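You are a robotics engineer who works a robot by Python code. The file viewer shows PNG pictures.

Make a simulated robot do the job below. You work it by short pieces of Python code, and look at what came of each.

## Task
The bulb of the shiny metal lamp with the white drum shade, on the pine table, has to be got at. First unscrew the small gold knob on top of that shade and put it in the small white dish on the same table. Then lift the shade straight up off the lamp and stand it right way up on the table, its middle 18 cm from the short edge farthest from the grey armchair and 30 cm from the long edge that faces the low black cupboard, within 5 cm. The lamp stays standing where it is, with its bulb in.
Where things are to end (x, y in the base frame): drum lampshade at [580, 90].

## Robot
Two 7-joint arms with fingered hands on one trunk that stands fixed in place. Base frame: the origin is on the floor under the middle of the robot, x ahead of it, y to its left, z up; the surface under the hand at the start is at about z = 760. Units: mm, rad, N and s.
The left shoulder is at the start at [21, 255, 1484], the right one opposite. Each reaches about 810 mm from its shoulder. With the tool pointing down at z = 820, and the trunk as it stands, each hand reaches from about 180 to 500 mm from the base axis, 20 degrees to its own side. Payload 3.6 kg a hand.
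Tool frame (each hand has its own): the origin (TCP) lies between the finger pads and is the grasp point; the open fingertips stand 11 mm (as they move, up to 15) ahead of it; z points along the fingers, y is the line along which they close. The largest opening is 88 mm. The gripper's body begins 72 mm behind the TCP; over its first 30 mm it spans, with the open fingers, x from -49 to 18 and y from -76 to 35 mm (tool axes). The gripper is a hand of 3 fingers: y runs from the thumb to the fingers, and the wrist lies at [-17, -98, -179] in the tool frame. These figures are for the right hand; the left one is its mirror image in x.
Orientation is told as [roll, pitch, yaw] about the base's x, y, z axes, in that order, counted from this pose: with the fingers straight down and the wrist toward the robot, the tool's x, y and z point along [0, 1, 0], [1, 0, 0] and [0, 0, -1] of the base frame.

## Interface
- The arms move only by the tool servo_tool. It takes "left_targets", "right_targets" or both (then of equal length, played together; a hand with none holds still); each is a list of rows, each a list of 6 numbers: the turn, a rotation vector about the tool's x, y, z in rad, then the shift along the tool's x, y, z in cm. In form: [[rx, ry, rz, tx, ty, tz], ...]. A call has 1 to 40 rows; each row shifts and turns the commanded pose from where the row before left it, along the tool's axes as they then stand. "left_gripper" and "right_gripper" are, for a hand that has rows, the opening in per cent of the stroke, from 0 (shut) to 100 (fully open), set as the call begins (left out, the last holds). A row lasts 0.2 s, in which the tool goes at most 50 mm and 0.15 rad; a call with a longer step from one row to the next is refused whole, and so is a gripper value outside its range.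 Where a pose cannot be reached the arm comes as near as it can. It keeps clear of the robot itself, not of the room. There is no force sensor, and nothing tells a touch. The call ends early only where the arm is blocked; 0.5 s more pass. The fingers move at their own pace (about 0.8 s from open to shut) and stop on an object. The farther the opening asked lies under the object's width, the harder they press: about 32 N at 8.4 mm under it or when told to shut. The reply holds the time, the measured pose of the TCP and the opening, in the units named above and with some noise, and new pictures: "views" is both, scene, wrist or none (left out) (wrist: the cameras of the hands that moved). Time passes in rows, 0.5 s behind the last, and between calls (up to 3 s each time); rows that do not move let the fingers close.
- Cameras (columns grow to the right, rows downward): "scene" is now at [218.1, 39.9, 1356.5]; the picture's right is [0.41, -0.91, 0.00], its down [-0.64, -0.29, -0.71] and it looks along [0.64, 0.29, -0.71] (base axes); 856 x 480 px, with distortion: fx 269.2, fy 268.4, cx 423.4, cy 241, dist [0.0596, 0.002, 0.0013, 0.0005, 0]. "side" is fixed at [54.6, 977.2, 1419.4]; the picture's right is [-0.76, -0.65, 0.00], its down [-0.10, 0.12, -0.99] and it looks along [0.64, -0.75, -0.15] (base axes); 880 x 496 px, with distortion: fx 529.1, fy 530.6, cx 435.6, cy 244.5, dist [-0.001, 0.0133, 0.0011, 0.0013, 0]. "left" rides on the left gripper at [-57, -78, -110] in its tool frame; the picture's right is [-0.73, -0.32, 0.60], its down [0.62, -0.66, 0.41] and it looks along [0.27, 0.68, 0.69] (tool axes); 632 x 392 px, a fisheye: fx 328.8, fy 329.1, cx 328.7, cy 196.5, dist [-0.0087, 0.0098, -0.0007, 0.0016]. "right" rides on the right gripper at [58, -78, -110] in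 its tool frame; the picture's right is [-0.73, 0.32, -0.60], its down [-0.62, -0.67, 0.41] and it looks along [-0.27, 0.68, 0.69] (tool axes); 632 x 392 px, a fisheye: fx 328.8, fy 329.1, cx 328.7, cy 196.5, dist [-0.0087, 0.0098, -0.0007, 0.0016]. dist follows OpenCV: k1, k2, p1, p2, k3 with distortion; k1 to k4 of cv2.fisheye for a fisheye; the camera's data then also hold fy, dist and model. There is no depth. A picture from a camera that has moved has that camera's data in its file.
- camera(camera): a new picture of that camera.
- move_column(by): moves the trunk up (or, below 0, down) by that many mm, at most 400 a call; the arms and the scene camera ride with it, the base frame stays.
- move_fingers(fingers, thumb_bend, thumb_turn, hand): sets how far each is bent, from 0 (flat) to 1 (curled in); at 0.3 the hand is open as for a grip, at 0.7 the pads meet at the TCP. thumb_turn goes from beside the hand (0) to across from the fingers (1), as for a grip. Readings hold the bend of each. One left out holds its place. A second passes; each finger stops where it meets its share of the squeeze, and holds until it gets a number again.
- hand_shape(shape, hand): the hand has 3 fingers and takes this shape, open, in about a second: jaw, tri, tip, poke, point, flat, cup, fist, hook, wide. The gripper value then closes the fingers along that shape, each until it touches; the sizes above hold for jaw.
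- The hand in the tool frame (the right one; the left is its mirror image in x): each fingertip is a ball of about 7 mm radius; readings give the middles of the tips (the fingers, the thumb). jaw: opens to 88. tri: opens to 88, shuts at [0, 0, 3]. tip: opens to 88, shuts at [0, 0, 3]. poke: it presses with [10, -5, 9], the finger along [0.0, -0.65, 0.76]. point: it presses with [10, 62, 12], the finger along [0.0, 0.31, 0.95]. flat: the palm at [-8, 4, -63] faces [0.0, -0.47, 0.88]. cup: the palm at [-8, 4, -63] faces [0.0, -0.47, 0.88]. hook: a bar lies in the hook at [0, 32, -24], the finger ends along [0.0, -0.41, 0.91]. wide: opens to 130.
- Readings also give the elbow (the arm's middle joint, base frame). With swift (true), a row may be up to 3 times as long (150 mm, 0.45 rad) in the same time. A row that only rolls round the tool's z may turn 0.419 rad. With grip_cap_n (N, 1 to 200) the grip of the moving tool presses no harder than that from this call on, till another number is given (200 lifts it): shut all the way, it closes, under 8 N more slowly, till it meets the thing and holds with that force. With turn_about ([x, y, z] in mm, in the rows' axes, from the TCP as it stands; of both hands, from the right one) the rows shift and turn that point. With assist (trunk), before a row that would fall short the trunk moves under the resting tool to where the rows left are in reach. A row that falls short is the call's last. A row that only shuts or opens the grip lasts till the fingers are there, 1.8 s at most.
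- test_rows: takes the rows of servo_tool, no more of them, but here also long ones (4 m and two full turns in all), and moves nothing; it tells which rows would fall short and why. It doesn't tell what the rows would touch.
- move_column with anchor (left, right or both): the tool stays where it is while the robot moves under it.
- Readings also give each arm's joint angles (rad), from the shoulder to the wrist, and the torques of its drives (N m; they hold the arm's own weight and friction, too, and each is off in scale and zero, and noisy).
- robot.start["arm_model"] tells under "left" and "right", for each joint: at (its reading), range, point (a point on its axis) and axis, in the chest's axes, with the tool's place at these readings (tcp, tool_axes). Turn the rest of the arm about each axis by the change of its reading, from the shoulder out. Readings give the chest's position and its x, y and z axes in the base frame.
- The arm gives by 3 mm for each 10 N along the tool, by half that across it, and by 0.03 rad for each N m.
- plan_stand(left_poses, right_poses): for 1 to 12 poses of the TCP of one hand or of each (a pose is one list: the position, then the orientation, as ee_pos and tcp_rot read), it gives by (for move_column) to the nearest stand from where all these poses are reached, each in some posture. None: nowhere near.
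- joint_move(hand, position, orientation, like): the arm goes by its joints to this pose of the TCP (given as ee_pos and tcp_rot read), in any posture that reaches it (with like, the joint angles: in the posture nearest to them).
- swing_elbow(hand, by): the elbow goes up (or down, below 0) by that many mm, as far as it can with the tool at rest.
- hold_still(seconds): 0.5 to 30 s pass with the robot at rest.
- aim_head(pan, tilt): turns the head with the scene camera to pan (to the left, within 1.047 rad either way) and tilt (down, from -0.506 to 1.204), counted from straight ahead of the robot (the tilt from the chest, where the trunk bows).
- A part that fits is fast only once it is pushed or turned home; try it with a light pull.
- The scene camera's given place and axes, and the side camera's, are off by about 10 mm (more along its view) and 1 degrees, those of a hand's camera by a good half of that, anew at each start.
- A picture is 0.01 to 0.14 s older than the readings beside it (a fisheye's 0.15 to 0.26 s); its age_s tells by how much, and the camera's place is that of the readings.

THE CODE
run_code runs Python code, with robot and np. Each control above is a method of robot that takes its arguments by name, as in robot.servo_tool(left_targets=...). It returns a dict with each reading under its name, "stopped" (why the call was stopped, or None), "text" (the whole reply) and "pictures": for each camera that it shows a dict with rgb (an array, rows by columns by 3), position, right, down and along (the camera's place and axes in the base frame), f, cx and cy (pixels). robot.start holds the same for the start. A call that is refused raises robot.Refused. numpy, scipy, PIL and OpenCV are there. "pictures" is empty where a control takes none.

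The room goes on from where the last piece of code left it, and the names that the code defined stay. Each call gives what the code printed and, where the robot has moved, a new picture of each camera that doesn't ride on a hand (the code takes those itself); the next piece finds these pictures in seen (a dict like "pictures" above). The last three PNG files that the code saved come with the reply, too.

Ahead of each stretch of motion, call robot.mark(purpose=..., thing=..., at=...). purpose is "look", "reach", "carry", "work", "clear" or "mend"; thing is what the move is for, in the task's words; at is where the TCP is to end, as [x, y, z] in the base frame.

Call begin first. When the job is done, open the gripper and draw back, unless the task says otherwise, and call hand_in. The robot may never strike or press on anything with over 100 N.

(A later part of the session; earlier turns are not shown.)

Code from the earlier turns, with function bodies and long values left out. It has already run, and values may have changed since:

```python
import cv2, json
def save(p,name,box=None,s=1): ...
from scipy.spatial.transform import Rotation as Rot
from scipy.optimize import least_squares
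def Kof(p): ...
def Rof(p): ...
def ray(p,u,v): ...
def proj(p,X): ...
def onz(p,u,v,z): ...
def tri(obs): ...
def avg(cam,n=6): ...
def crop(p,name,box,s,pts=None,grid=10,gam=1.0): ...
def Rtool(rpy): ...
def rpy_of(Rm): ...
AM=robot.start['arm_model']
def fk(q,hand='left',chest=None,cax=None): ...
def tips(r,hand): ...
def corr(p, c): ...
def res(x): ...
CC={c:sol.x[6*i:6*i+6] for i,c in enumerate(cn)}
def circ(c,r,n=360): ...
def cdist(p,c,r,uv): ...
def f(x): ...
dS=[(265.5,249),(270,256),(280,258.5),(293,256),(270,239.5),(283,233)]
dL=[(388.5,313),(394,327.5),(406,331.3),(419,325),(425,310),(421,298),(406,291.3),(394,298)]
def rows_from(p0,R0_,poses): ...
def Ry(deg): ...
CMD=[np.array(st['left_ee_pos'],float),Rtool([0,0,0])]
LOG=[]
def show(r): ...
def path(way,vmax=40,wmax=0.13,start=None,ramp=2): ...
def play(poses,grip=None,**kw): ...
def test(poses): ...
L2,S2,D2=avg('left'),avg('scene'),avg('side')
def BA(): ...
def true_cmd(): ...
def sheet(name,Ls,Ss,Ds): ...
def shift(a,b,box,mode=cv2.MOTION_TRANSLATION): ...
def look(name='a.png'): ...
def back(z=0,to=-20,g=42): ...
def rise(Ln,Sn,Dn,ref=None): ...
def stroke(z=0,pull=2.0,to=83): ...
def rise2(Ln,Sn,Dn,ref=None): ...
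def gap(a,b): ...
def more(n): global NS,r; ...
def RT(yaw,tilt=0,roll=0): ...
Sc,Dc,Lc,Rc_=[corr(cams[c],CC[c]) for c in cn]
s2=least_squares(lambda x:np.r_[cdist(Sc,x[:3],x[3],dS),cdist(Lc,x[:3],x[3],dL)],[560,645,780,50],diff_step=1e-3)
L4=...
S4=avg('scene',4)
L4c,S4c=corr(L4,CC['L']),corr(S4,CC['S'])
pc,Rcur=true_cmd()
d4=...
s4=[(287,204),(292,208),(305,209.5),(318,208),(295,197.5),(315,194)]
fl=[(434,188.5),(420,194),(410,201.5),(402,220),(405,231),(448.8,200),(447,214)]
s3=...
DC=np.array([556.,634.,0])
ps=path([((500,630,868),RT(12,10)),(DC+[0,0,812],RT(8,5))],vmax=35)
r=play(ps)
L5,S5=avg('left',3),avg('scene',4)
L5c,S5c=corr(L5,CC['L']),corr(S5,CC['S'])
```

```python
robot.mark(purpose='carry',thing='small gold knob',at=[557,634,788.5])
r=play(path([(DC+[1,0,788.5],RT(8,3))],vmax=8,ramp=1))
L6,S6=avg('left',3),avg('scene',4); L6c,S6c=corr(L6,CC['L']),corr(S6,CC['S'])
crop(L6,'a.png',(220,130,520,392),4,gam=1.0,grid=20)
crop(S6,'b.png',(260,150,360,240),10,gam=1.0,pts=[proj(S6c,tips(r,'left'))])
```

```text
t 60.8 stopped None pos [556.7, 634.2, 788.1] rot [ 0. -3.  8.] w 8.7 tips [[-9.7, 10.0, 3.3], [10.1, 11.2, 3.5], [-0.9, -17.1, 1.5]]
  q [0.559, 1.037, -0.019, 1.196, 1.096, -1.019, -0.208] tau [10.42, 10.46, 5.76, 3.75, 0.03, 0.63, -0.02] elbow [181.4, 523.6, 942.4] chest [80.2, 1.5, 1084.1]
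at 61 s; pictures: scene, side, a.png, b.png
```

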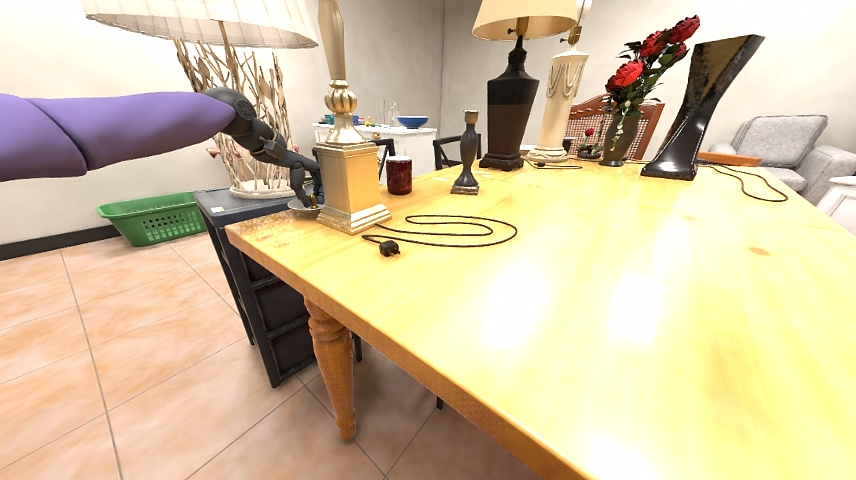

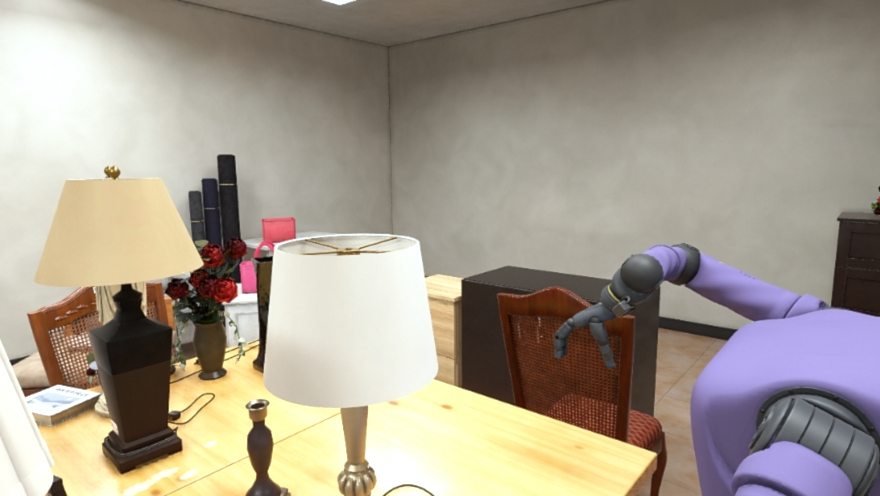

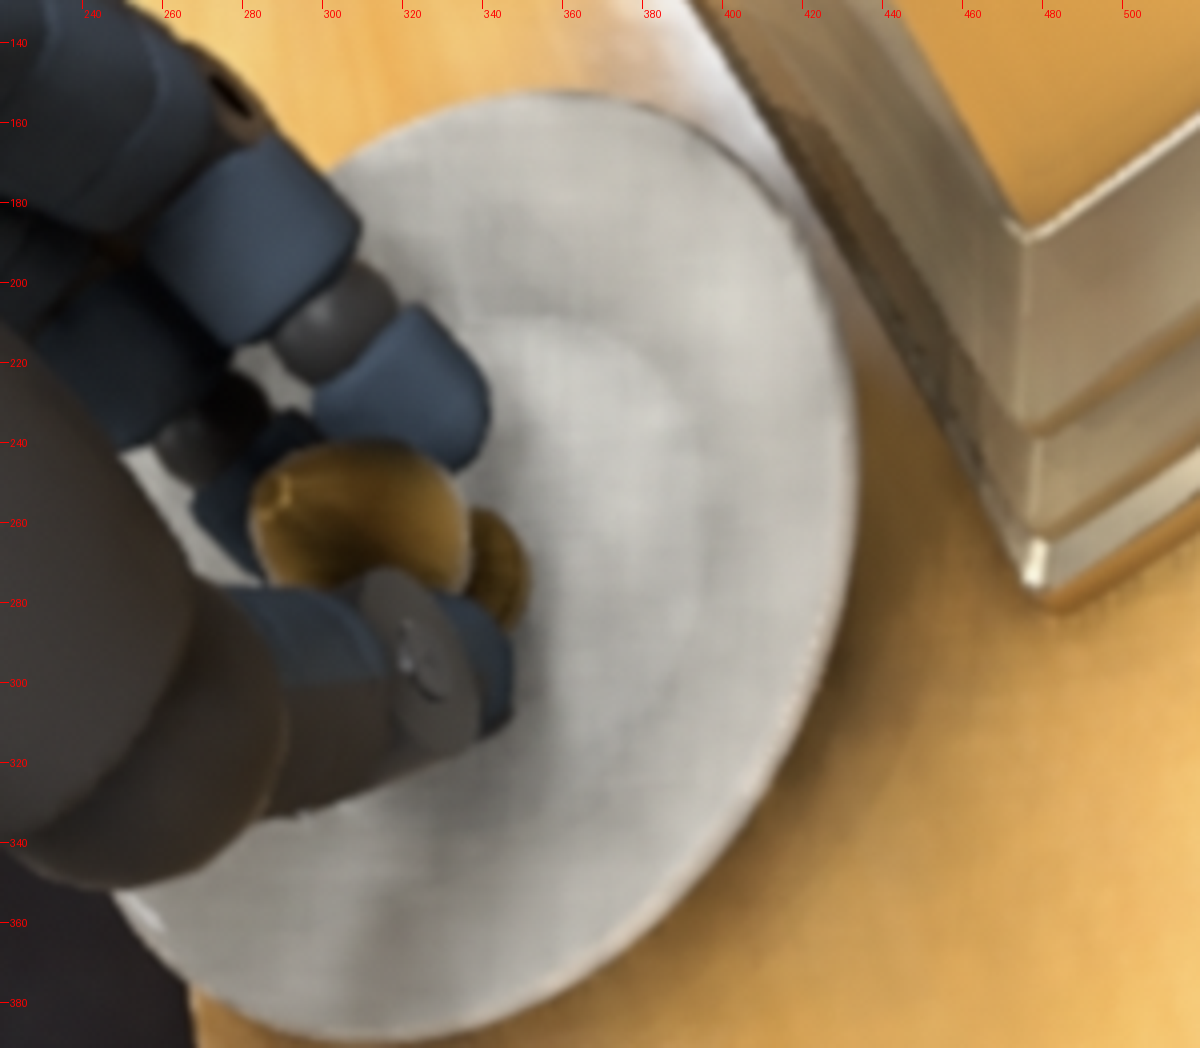

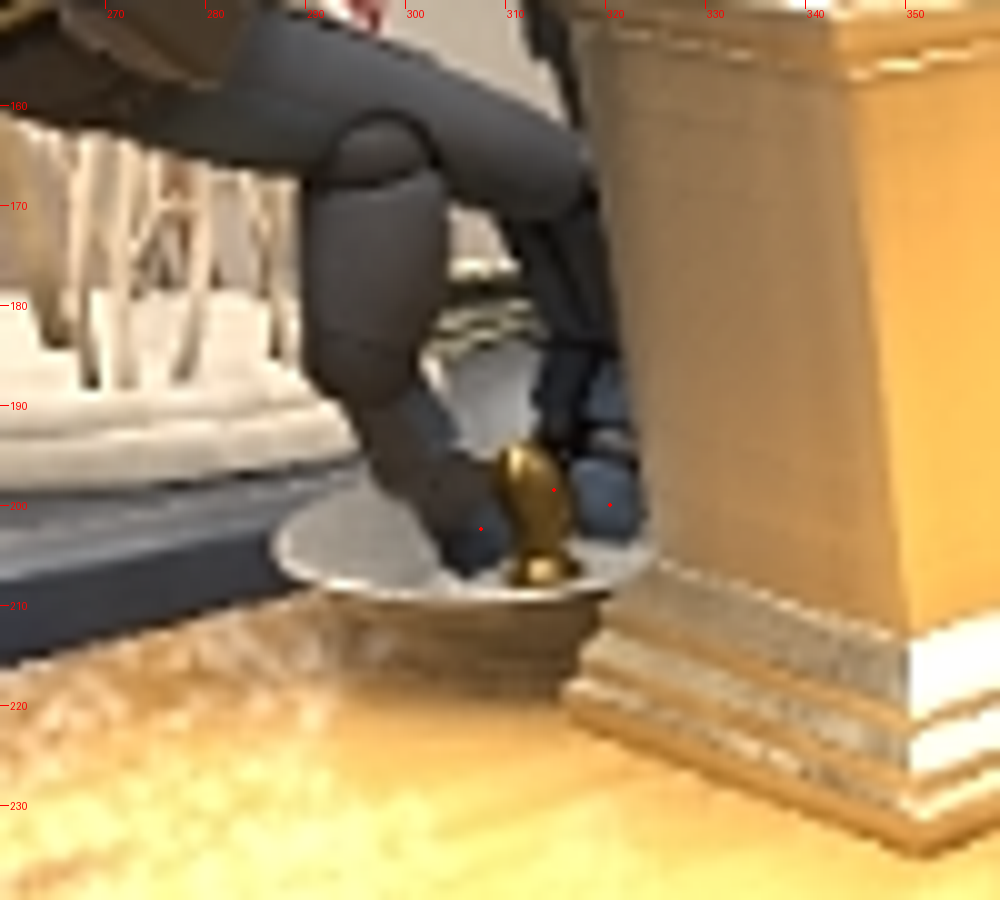

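```python
r5=[(382,174),(400,176),(430,193),(447,220),(454,258),(446,303),(425,340),(390,368),(345,381),(315,375),(290,358),(340,187)]
f5=[(368,224),(385,224),(400,230),(415,248),(419,272),(412,300),(395,322),(340,332),(328,322)]
r6=[(360,152),(390,159),(418,185),(434,245),(425,297),(400,340),(360,377),(315,390),(275,381),(250,357),(320,161)]
f6=[(337,209),(362,209),(385,224),(395,250),(394,282),(385,302)]
s6=[(286.7,204),(292,208),(305,209.5),(318,208),(295,197.5)]
def f(x):
    c=CC['L']+x[6:12]; A,B,C=corr(L4,c),corr(L5,c),corr(L6,c); fc=[x[0],x[1],x[4]]
    return np.r_[cdist(A,x[:3],x[3],d4),cdist(B,x[:3],x[3],r5),cdist(C,x[:3],x[3],r6),2*cdist(S6c,x[:3],x[3],s6),cdist(A,fc,x[5],fl),.5*cdist(B,fc,x[5],f5),.5*cdist(C,fc,x[5],f6),x[6:9]/1.5,x[9:]/.004]
s5=least_squares(f,np.r_[558,634,784,54,768,30,np.zeros(6)],x_scale=np.r_[np.ones(9),[.003]*3]); print(s5.x,s5.fun.round(1))
C6=corr(L6,CC['L']+s5.x[6:])
print('knob base centre',tri([(C6,341,272),(S6c,313.7,207.5)]))
print('lamp base corner',tri([(C6,483,283),(corr(L5,CC['L']+s5.x[6:]),495,290.5),(corr(L4,CC['L']+s5.x[6:]),482,217),(S6c,316,221)]))
```

```text
[554.561 631.112 785.547  53.055 770.59   30.618   1.96    3.135  -0.077  -0.      0.001   0.001] [ 0.3  0.4  0.6  0.1  0.2  1.   0.8  0.9  1.   0.4  0.6  0.1  0.6  1.2  0.4  0.8  0.9  1.1  1.3  0.8  2.2  3.7  4.4  3.1  3.5  0.4  0.1  0.8  1.2  0.5  1.2
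  1.2  2.3  4.2  4.5  1.1  0.7  1.   1.2  0.2  1.   0.   0.3  0.5  0.7  0.5  0.8  0.7  0.5  0.5  0.7  1.   0.8  0.4  0.3  1.8  1.7  1.7  0.4  0.2  0.7  0.1
  0.1  1.3  2.1 -0.1 -0.1  0.1  0.3]
knob base centre (array([551.152, 628.764, 771.786]), [array([0.2, 1.7]), array([ 0.3, -0.1])])
lamp base corner (array([520.764, 574.878, 761.807]), [array([ 2.8, -1.4]), array([ 0.6, -0.2]), array([-1.7,  0.3]), array([0.1, 0.2])])
at 61 s; pictures: none, as the robot has not moved
```

```python
robot.mark(purpose='carry',thing='small gold knob',at=[557,634,786.5])
r=play([(DC+[1,0,786.5],RT(8,3))])
robot.mark(purpose='clear',thing='small gold knob',at=[385,590,960])
p0=CMD[0].copy()
way=[(p0+[-3,0,45],RT(8,3)),((490,622,890),RT(6,3)),((385,590,960),RT(0,0))]
ps=[(p0,CMD[1])]+path(way,vmax=36); test(ps)
r=play(ps,grip=38)
L7,S7=avg('left',3),avg('scene',4)
crop(L7,'a.png',(300,130,560,360),4,grid=20)
crop(S7,'b.png',(260,150,360,240),10)
```

```text
t 61.4 stopped None pos [556.9, 633.6, 786.4] rot [ 0. -3.  8.] w 8.8 tips [[-9.7, 10.0, 3.3], [10.1, 11.2, 3.5], [0.1, -15.9, 1.5]]
  q [0.557, 1.035, -0.017, 1.194, 1.096, -1.016, -0.209] tau [9.47, 10.05, 5.08, 3.24, 0.01, 0.37, -0.03] elbow [177.2, 519.6, 942.6] chest [80.0, 1.3, 1084.2]
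every row is in reach
left fingertips at the last pose, as now bent (base frame): [[395.0, 580.0, 956.0], [395.0, 600.0, 956.0], [369.0, 590.0, 958.0]]
t 64.9 stopped None pos [383.8, 589.5, 959.8] rot [0.1 0.2 0.3] w 33.9 tips [[-10.2, 23.8, 4.2], [9.7, 23.7, 5.1], [0.5, -25.5, 1.4]]
  q [-0.061, 1.051, 1.014, 1.885, 1.279, -1.703, -0.133] tau [3.99, 11.29, 4.92, 2.1, 0.03, 0.56, 0.01] elbow [77.1, 538.8, 949.8] chest [78.6, 1.5, 1085.7]
at 65 s; pictures: scene, side, a.png, b.png
```

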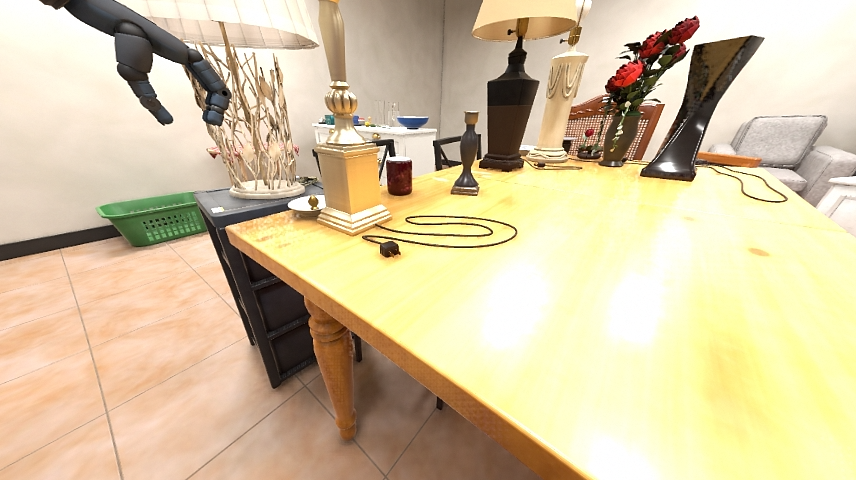

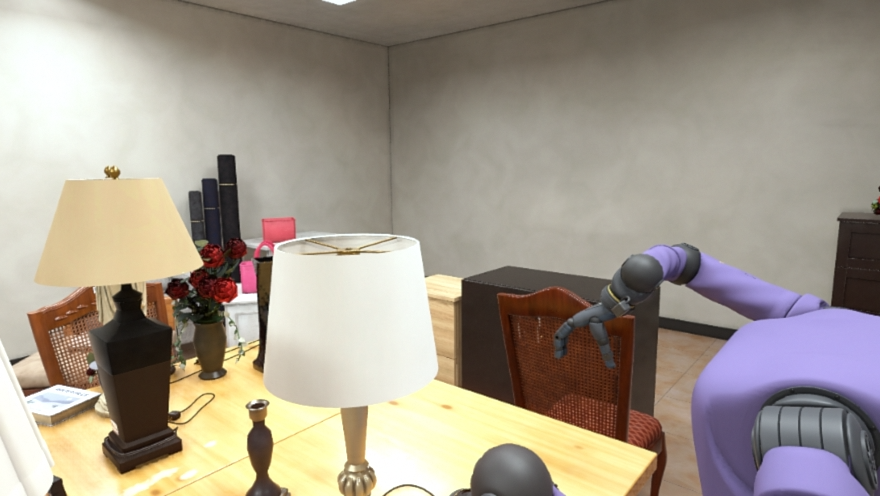

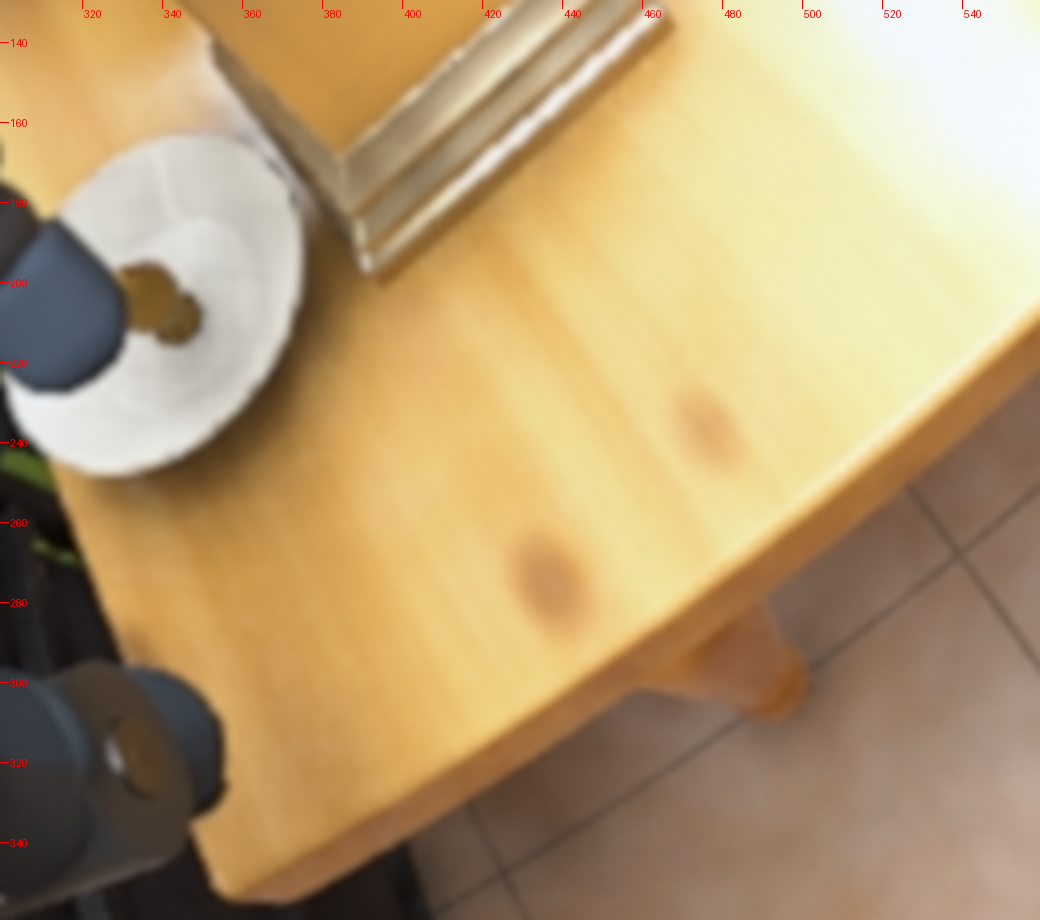

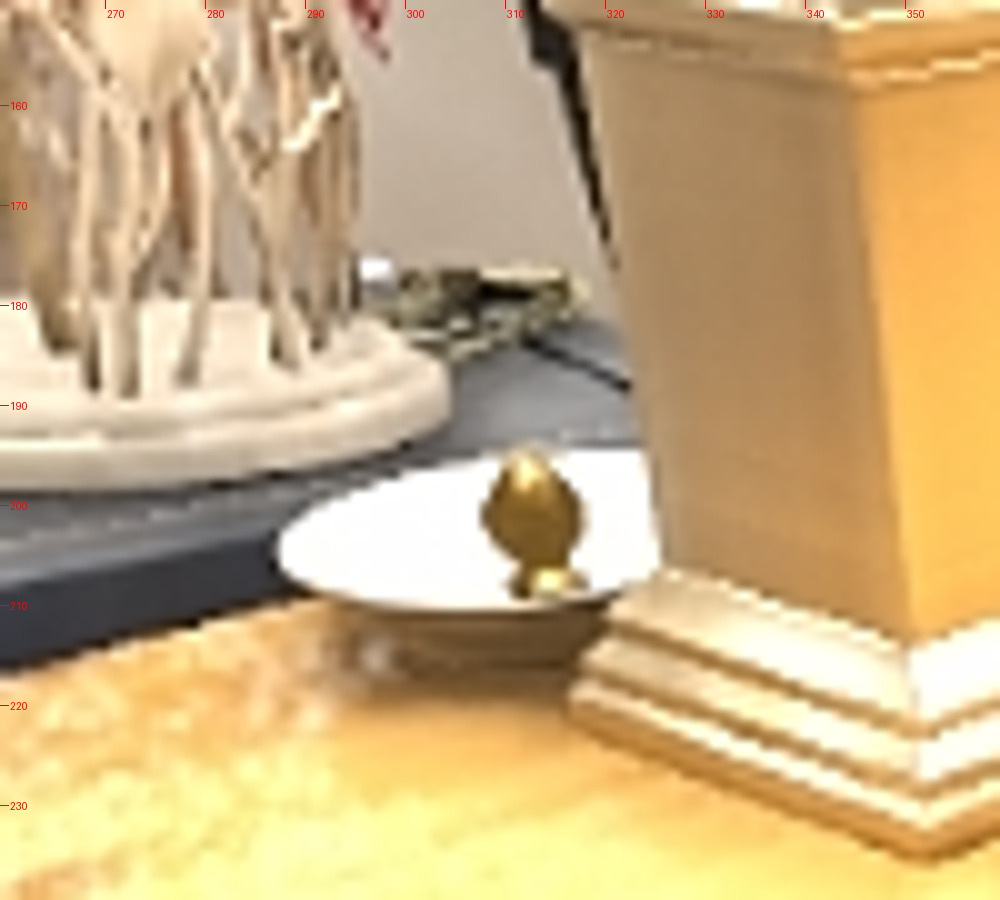

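```python
rngL=np.array(AM['left']['range'])
def ik(p,Rm,qi,chest=None,cax=None,m=0.05):
    def f(q):
        t,Rt,_=fk(q,'left',chest,cax); return np.r_[(t-p),200*Rot.from_matrix(Rm.T@Rt).as_rotvec(),0.3*(q-qi)]
    s=least_squares(f,np.clip(qi,rngL[:,0]+m+1e-3,rngL[:,1]-m-1e-3),bounds=(rngL[:,0]+m,rngL[:,1]-m)); return s.x,np.linalg.norm(s.fun[:6])
qi=np.array(r['left_joint angles'])
for z in (1360,1310,1400,1450,1500,1520):
    qi,e=ik(np.array([582,487,z]),RT(0),qi); print(z,qi,round(e,2),fk(qi)[2][3])
for p in ([580,300,1500],[580,150,1400],[580,54,1300],[580,54,1230]):
    qi,e=ik(np.array(p),RT(0),qi); print(p,qi,round(e,2),fk(qi)[2][3])
for z in (1490,1500,1510): print(z,robot.plan_stand(left_poses=[[582,487,z,0,0,0]])['text'])
robot.mark(purpose='reach',thing='drum lampshade',at=[582,487,1311])
r=robot.move_column(by=400); LOG.append(r); show(r)
CMD[0]=CMD[0]+[0,0,400]
pc,Rcur=true_cmd(); CMD[0],CMD[1]=pc,Rcur
L8,S8,D8=avg('left',4),avg('scene',4),avg('side',4); L8c=corr(L8,CC['L'])
crop(L8,'a.png',(200,0,560,300),3.5,grid=20,pts=[proj(L8c,circ([582.9,523.5,1316],91.6,60))])
crop(D8,'b.png',(265,215,425,275),9)
test([((582,487,1360),RT(0)),((582,487,1310),RT(0))]+[((582,487,z),RT(0)) for z in (1350,1400,1450,1480,1500,1520)]+[((580,300,1500),RT(0)),((580,150,1400),RT(0)),((580,54,1300),RT(0)),((580,54,1230),RT(0))])
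```

```text
1360 [ 1.025  0.602 -0.007  1.206  0.559 -1.637 -0.198] 0.0 [ 256.95   431.808 1374.668]
1310 [ 0.906  0.592  0.021  1.226  0.563 -1.548 -0.206] 0.0 [ 243.303  429.714 1346.504]
1400 [ 1.135  0.603 -0.032  1.167  0.547 -1.699 -0.201] 0.0 [ 267.816  431.287 1400.809]
1450 [ 1.288  0.596 -0.074  1.085  0.526 -1.758 -0.213] 0.0 [ 279.36   428.618 1438.679]
1500 [ 1.461  0.579 -0.123  0.957  0.494 -1.791 -0.238] 0.0 [ 287.114  422.774 1482.972]
1520 [ 1.537  0.568 -0.146  0.889  0.478 -1.795 -0.252] 0.0 [ 288.562  419.378 1502.956]
[580, 300, 1500] [ 1.353  0.372 -0.299  1.361  0.513 -1.957  0.21 ] 0.0 [ 315.081  360.445 1446.602]
[580, 150, 1400] [ 1.138  0.148 -0.471  1.507  0.352 -1.878  0.478] 0.0 [ 314.71   288.075 1376.333]
[580, 54, 1300] [ 0.993 -0.003 -0.635  1.407  0.2   -1.687  0.631] 0.0 [ 295.831  236.848 1332.323]
[580, 54, 1230] [ 0.876  0.019 -0.678  1.373  0.156 -1.54   0.658] 0.0 [ 276.043  242.752 1300.641]
1490 by: 500.0
1500 by: 500.0
1510 by: 500.0
t 70.4 stopped None pos [385.3, 590.8, 1359.7] rot [0.2 0.  0.1] w 33.9 tips [[-10.2, 23.8, 4.2], [9.7, 23.7, 5.1], [0.5, -25.5, 1.4]]
  q [0.126, 1.131, 0.574, 1.696, 1.19, -1.62, -0.117] tau [7.15, 11.47, 5.21, 3.05, -0.01, 0.45, 0.04] elbow [60.4, 544.9, 1367.3] chest [5.8, 2.1, 1482.5]
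cmd [ 384.641  590.008 1360.057] [-0.007 -0.027  0.052] tips [ -9.983  23.996   4.018  10.018  24.114   4.037   0.054 -25.95    1.96 ] rms 0.2810494507248462
every row is in reach
left fingertips at the last pose, as now bent (base frame): [[604.0, 44.0, 1226.0], [604.0, 64.0, 1226.0], [554.0, 54.0, 1228.0]]
at 70 s; pictures: scene, side, a.png, b.png
```

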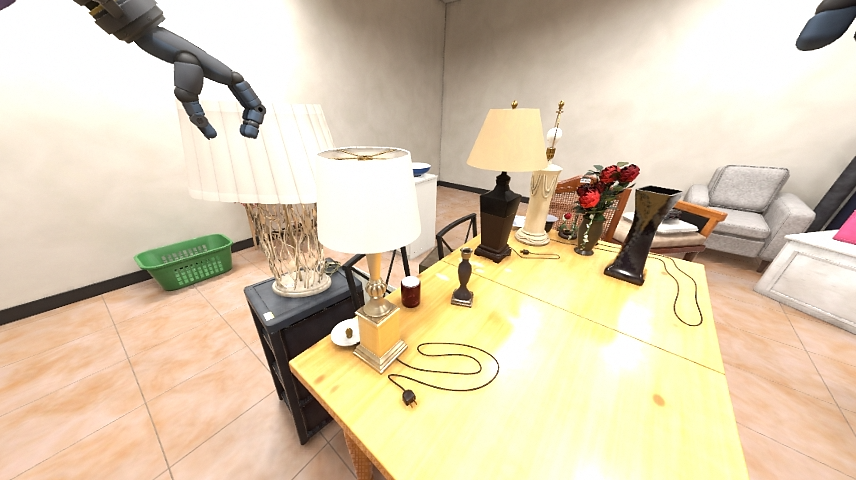

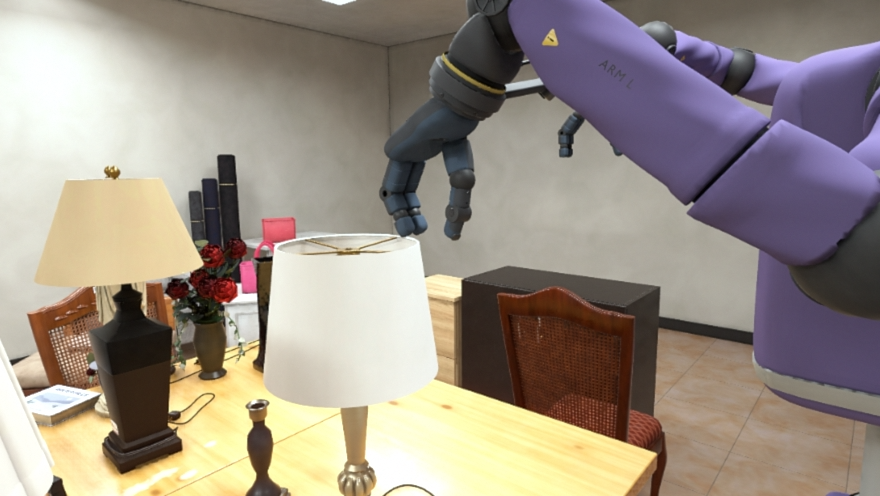

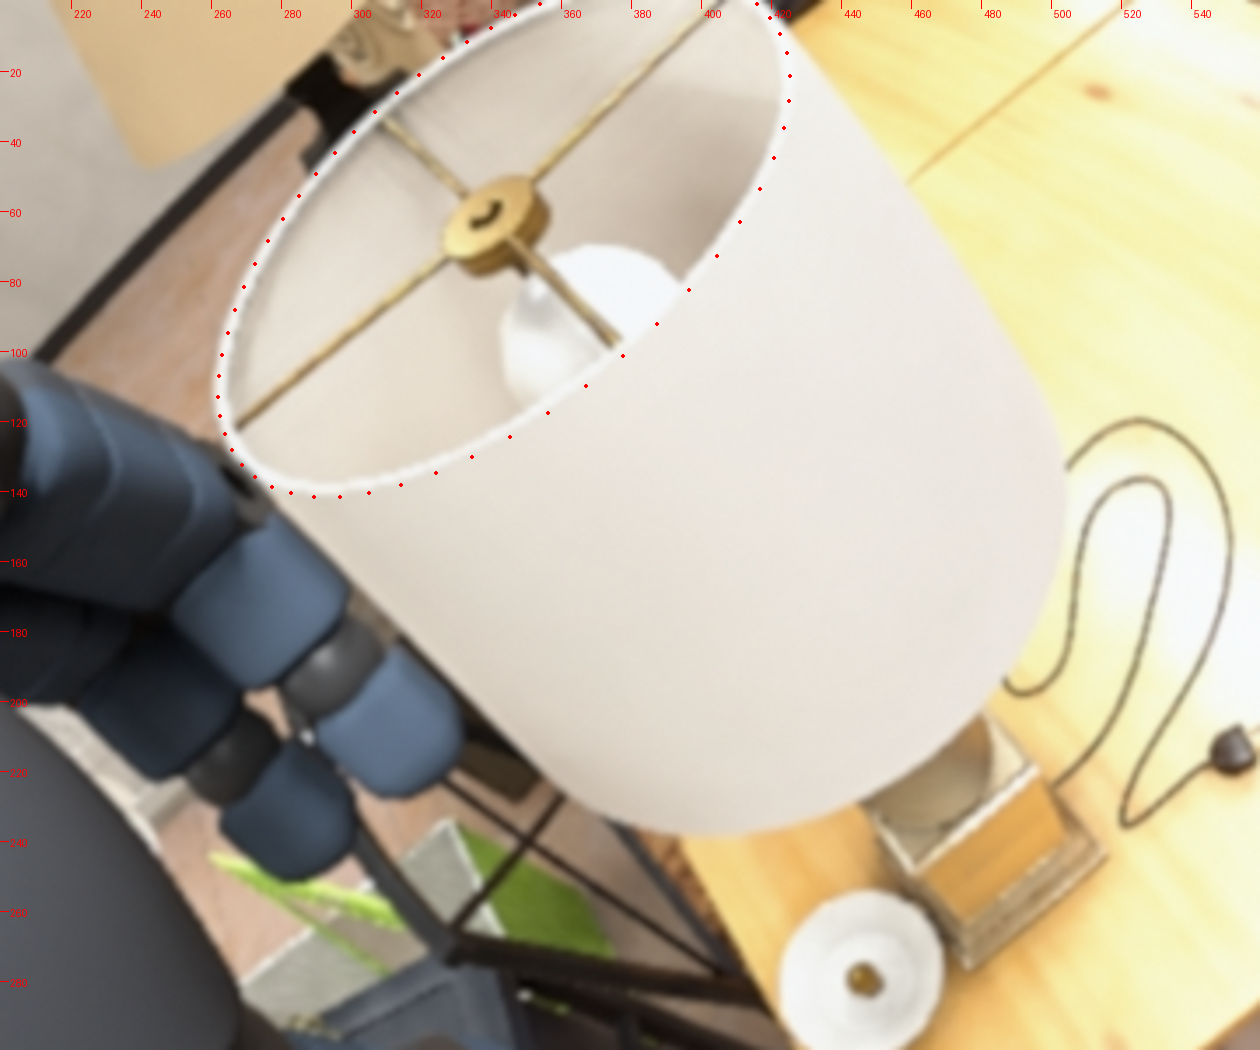

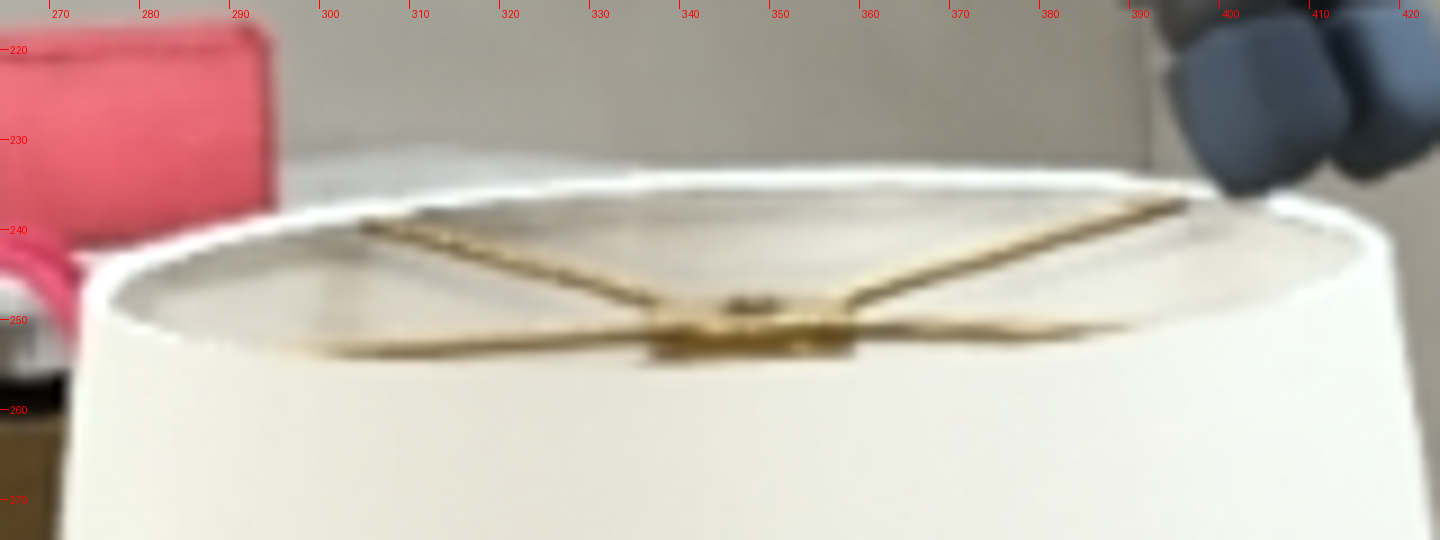

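```python
D8c=corr(D8,CC['D']); S8c=corr(S8,CC['S']); L2c=corr(L2,CC['L'])
print('hub',tri([(D8c,348,249.2),(L8c,339,60.5),(S8c,363.8,157)]))
def linefit(p,a,b,n=14,half=4):
    # darkest-in-blue ridge along a spoke
    img=np.asarray(p['rgb'],np.float32); g=img[...,2]; a=np.array(a,float);b=np.array(b,float); d=(b-a)/np.linalg.norm(b-a); nn=np.array([-d[1],d[0]]); out=[]
    for t in np.linspace(0,1,n):
        c=a+(b-a)*t; s=np.linspace(-half,half,41); q=(c+s[:,None]*nn).astype(np.float32)
        v=cv2.remap(g,q[None,:,0],q[None,:,1],cv2.INTER_CUBIC)[0]; w=np.clip(np.linspace(v[0],v[-1],41)-v,0,None); w=np.clip(w-.25*w.max(),0,None)
        out.append(c+nn*(w@s/w.sum()))
    return np.array(out)
obs=[(D8c,linefit(D8,(362,247),(388,239.3),half=3)),(L8c,linefit(L8,(356,47),(398,6),half=5)),(L2c,linefit(L2,(409,259),(466,166),half=8))]
def f(x):
    A=np.array([x[0],523.5-20,x[1]]);B=np.array([x[2],523.5-85,x[3]]); o=[]
    for p,uv in obs:
        P=proj(p,A+(B-A)*np.linspace(-.3,1.3,800)[:,None]); T=np.gradient(P,axis=0); T/=np.linalg.norm(T,axis=1)[:,None]
        for w in uv:
            i=np.argmin(np.hypot(*(P-w).T)); o.append(np.cross(T[i],w-P[i]))
    return np.array(o)
s=least_squares(f,[583,1307,583,1314]); print(s.x,s.fun.round(1))
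print('bulb',tri([(L8c,370,98),(L2c,424,302),(Lc,329,212)]))
RP=np.array(r['right_ee_pos']);RR=Rtool(r['right_tcp_rot']); print(RP)
print(robot.test_rows(right_targets=rows_from(RP,RR,[((390,-180,RP[2]),RR)]))['text'])
```

```text
hub (array([ 581.637,  523.821, 1307.608]), [array([0.9, 0.4]), array([0.1, 2.8]), array([ 0.9, -1.2])])
[ 582.846 1307.64   582.945 1312.398] [ 0.1  0.  -0.  -0.1 -0.1 -0.1 -0.1 -0.1 -0.2 -0.3 -0.4 -0.4 -0.5 -0.4 -0.1 -0.2 -0.  -0.  -0.1  0.2  0.5  0.4  0.6  0.1  0.2  0.3  0.1  0.2  0.8 -0.2  0.7
  0.3 -1.5 -1.5 -0.6  0.7  0.4  0.4  0.3 -0.2 -0.2  0. ]
bulb (array([ 583.998,  523.081, 1250.799]), [array([ 0.8, -0.6]), array([-0.8, -2.6]), array([-0.6,  1.7])])
[ 480.2   20.1 1434.7]
every row is in reach
right fingertips at the last pose, as now bent (base frame): [[440.0, -172.0, 1434.0], [440.0, -192.0, 1434.0], [338.0, -182.0, 1436.0]]
at 70 s; pictures: scene, side
```

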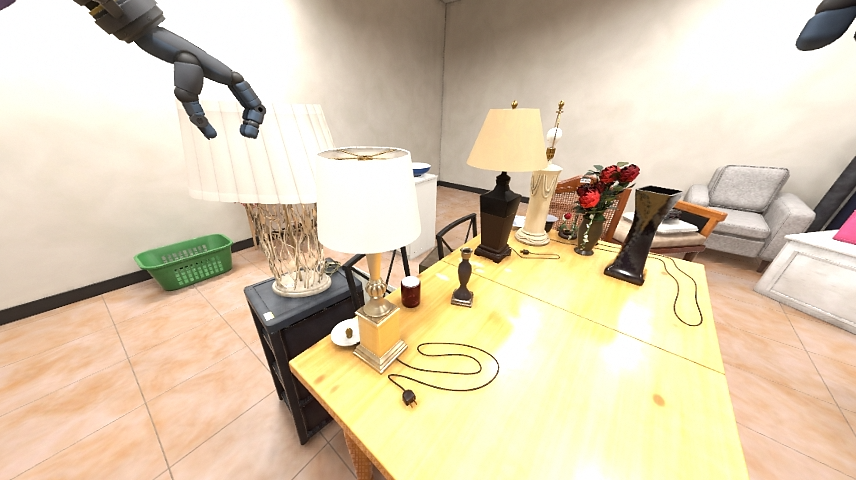

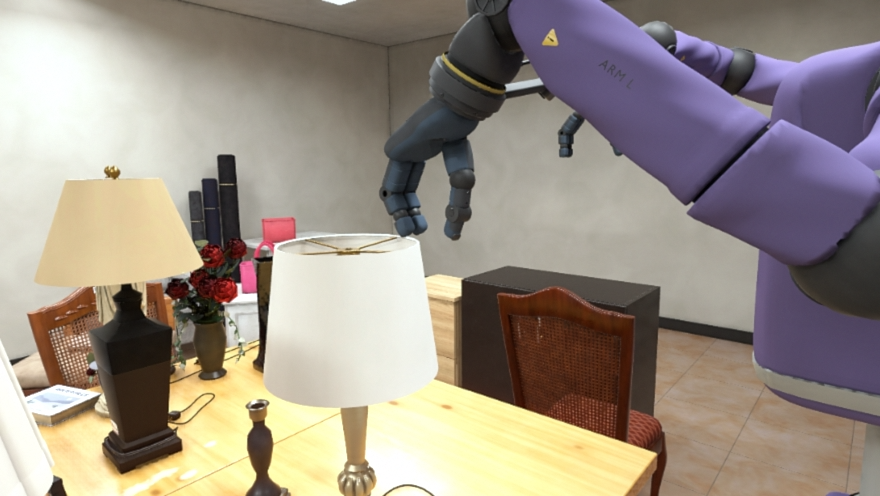

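```python
G=np.array([583.0,487.5,1310.0]); RG=RT(0,0,-4.2)
ps=path([((545,507,1358),RT(0,0,-3)),(G+[0,1,30],RG),(G,RG)],vmax=30,ramp=2)
ps=ps[:-1]+[((ps[-2][0]+G)/2,RG),(G,RG)]
print([p.round().tolist() for p,_ in ps]); test(ps)
n=len(ps); tt=(1-np.cos(np.linspace(0,np.pi,n+1)[1:]))/2
rps=[(RP+t*(np.array([390,-180,RP[2]])-RP),RR) for t in tt]
robot.mark(purpose='reach',thing='drum lampshade',at=list(map(float,G)))
r=play(ps,right_targets=rows_from(RP,RR,rps)); print(r['right_ee_pos'],r['right_elbow'])
V9=look()
crop(V9[0],'b.png',(150,100,500,392),3.5,grid=20,pts=[proj(corr(V9[0],CC['L']),[[582.9,523.5-a,1307.6+(a-20)*.073] for a in range(16,90,10)]),proj(corr(V9[0],CC['L']),tips(r,'left'))])
crop(V9[2],'c.png',(325,195,415,265),12,pts=[proj(D8c,tips(r,'left'))],gam=.8)
```

```text
[[394.0, 585.0, 1360.0], [411.0, 576.0, 1360.0], [437.0, 562.0, 1360.0], [463.0, 549.0, 1360.0], [488.0, 536.0, 1359.0], [512.0, 523.0, 1359.0], [537.0, 511.0, 1358.0], [565.0, 498.0, 1354.0], [583.0, 488.0, 1339.0], [583.0, 488.0, 1321.0], [583.0, 488.0, 1316.0], [583.0, 488.0, 1310.0]]
every row is in reach
left fingertips at the last pose, as now bent (base frame): [[607.0, 477.0, 1307.0], [607.0, 497.0, 1305.0], [557.0, 487.0, 1308.0]]
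t 73.8 stopped None pos [584.3, 489.2, 1310.8] rot [-4.2  0.3  0. ] w 33.9 tips [[-10.2, 23.8, 4.2], [9.7, 23.7, 5.1], [0.5, -25.5, 1.4]]
  q [0.967, 0.812, -0.325, 1.183, 0.93, -1.396, -0.038] tau [15.59, 5.94, 4.78, 4.57, 0.04, 0.55, 0.0] elbow [219.8, 474.4, 1378.4] chest [5.8, 1.5, 1482.3]
[387.9, -180.5, 1436.2] [224.0, -479.7, 1573.4]
side: shade L [0.11 0.16 1.  ] shade bottom [0.31 0.23 0.91] ball [0.21 0.19 1.  ] spoke [11.99 -6.17  0.45]
scene: base [-0.26 -0.25  0.97] shade [-0.3  -0.11  1.  ] fixed [-0.14 -0.13  1.  ]
at 74 s; pictures: scene, side, a.png, b.png, c.png
```

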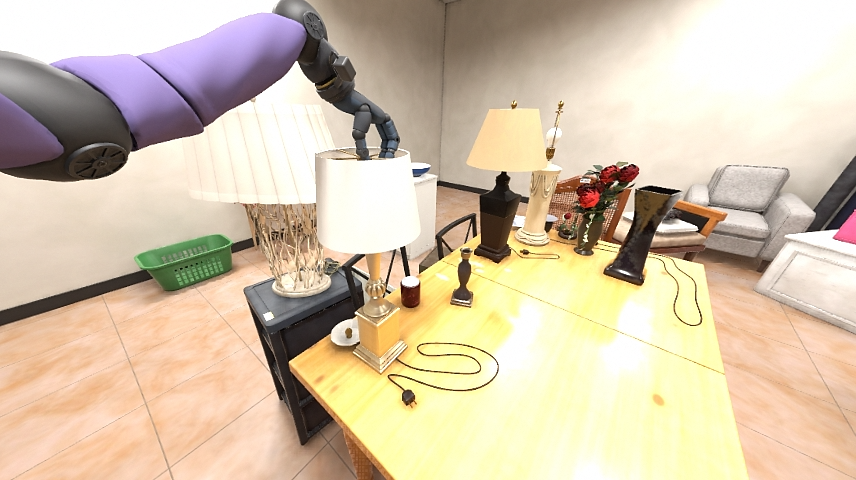

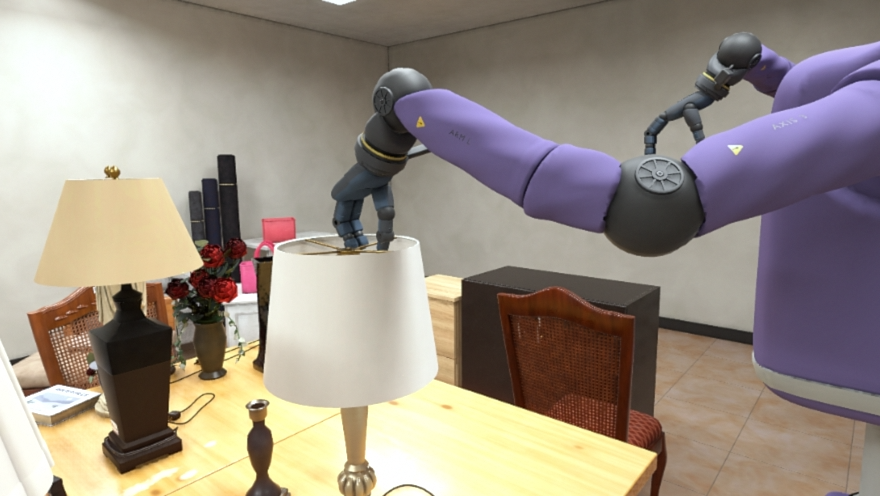

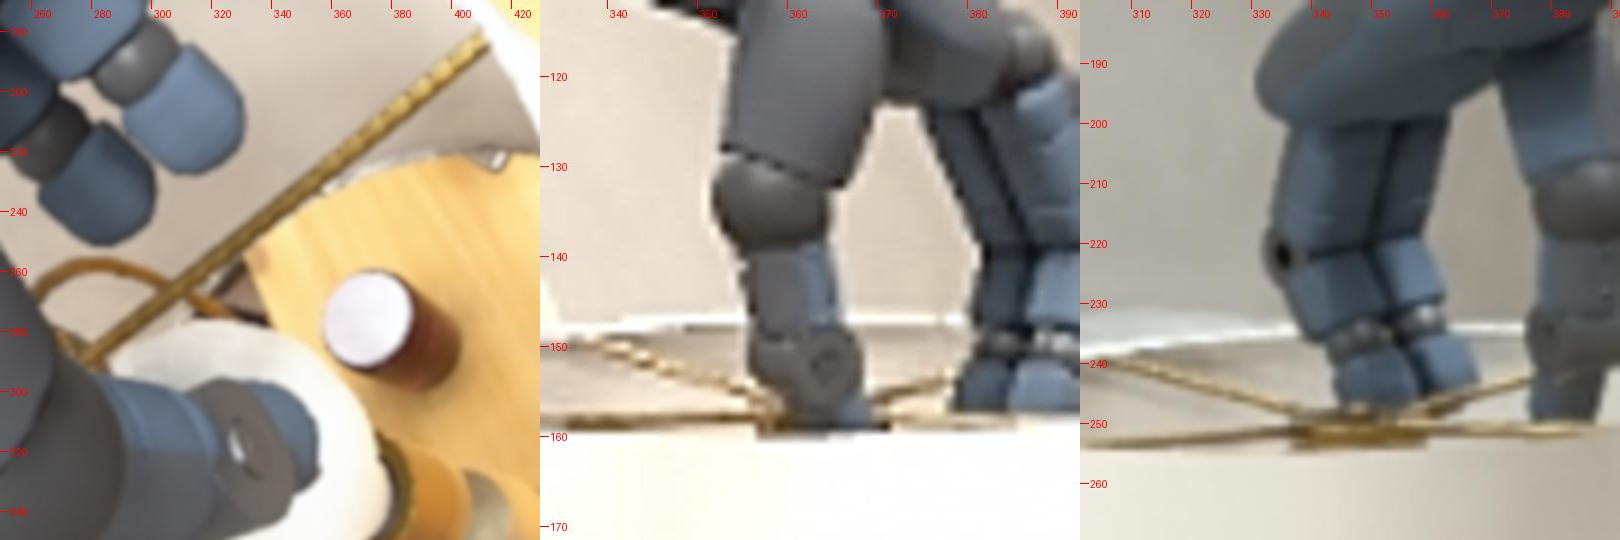

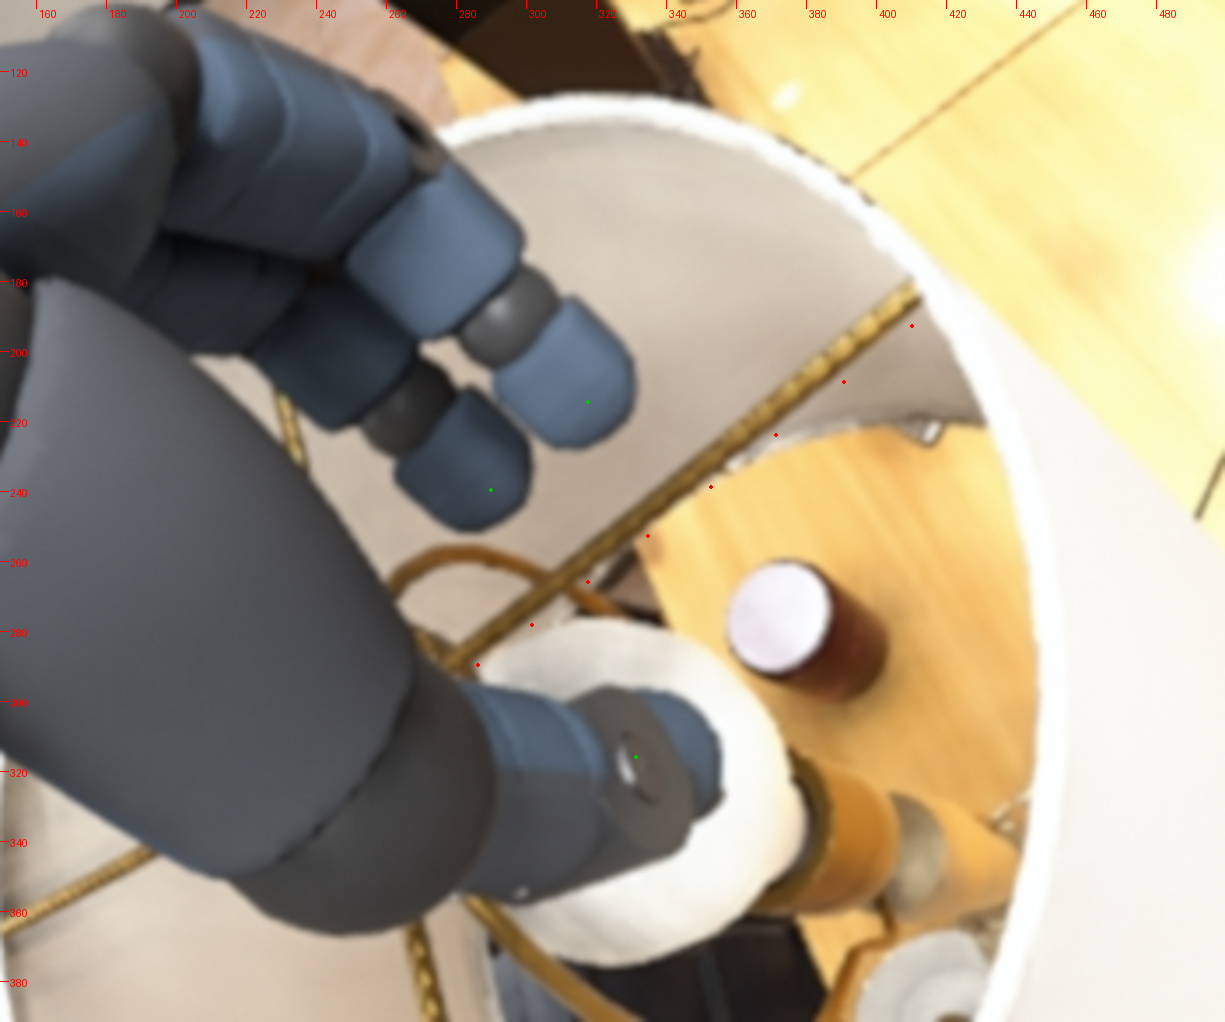

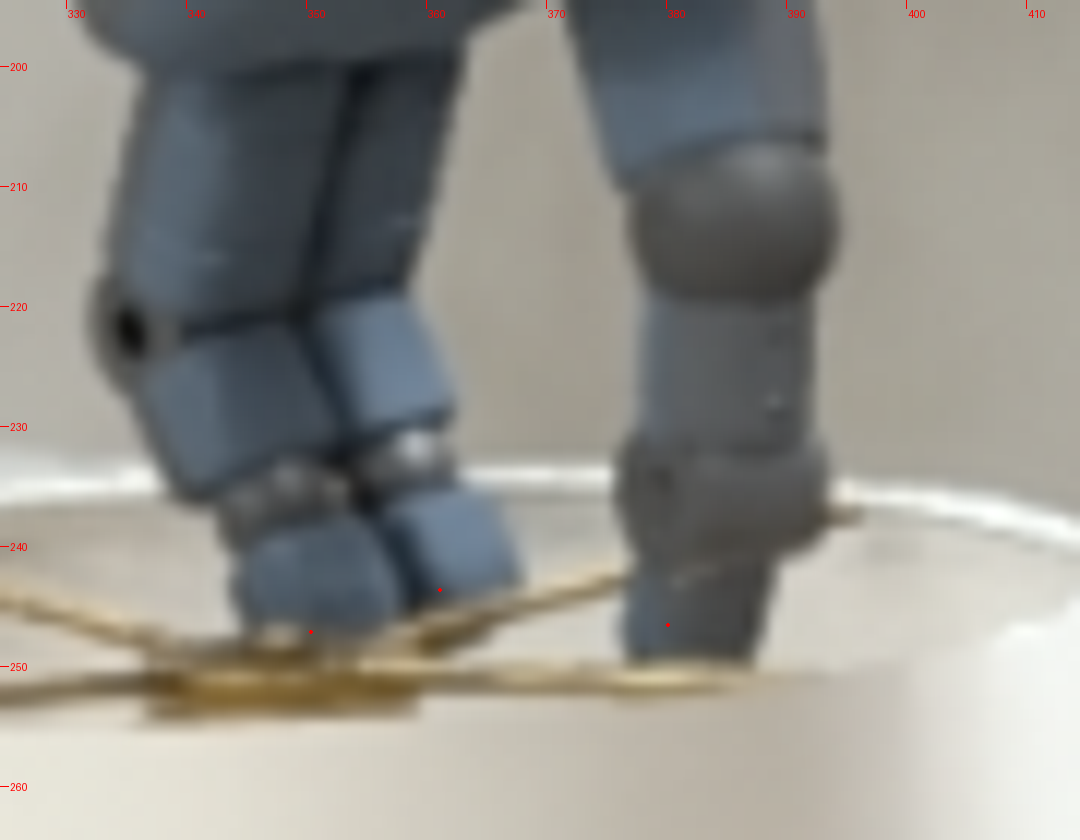

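```python
G=np.array([583.2,487.5,1309.0])
robot.mark(purpose='reach',thing='drum lampshade',at=list(map(float,G)))
r=play([(G,RG)]*5,grip=0,grip_cap_n=30)
V10=look()
crop(V10[0],'b.png',(220,170,420,350),6,grid=20)
crop(V10[2],'c.png',(325,195,415,265),12,pts=[proj(D8c,tips(r,'left'))],gam=.8)
```

```text
t 75.3 stopped None pos [583.4, 489.4, 1311.3] rot [-4.2  0.3  0. ] w 0.0 tips [[-10.2, 6.0, 4.0], [9.9, 6.1, 3.9], [-0.3, -10.3, 3.4]]
  q [0.963, 0.812, -0.325, 1.185, 0.93, -1.395, -0.038] tau [15.4, 5.6, 4.8, 4.55, 0.04, 0.58, -0.02] elbow [219.8, 474.4, 1378.4] chest [5.8, 1.5, 1482.3]
side: shade L [0.28 0.26 1.  ] shade bottom [0.32 0.31 0.91] ball [0.21 0.21 1.  ] spoke [0.35 0.45 0.41]
scene: base [-0.23 -0.25  0.97] shade [-0.37 -0.09  0.99] fixed [-0.12 -0.16  1.  ]
at 75 s; pictures: scene, side, a.png, b.png, c.png
```

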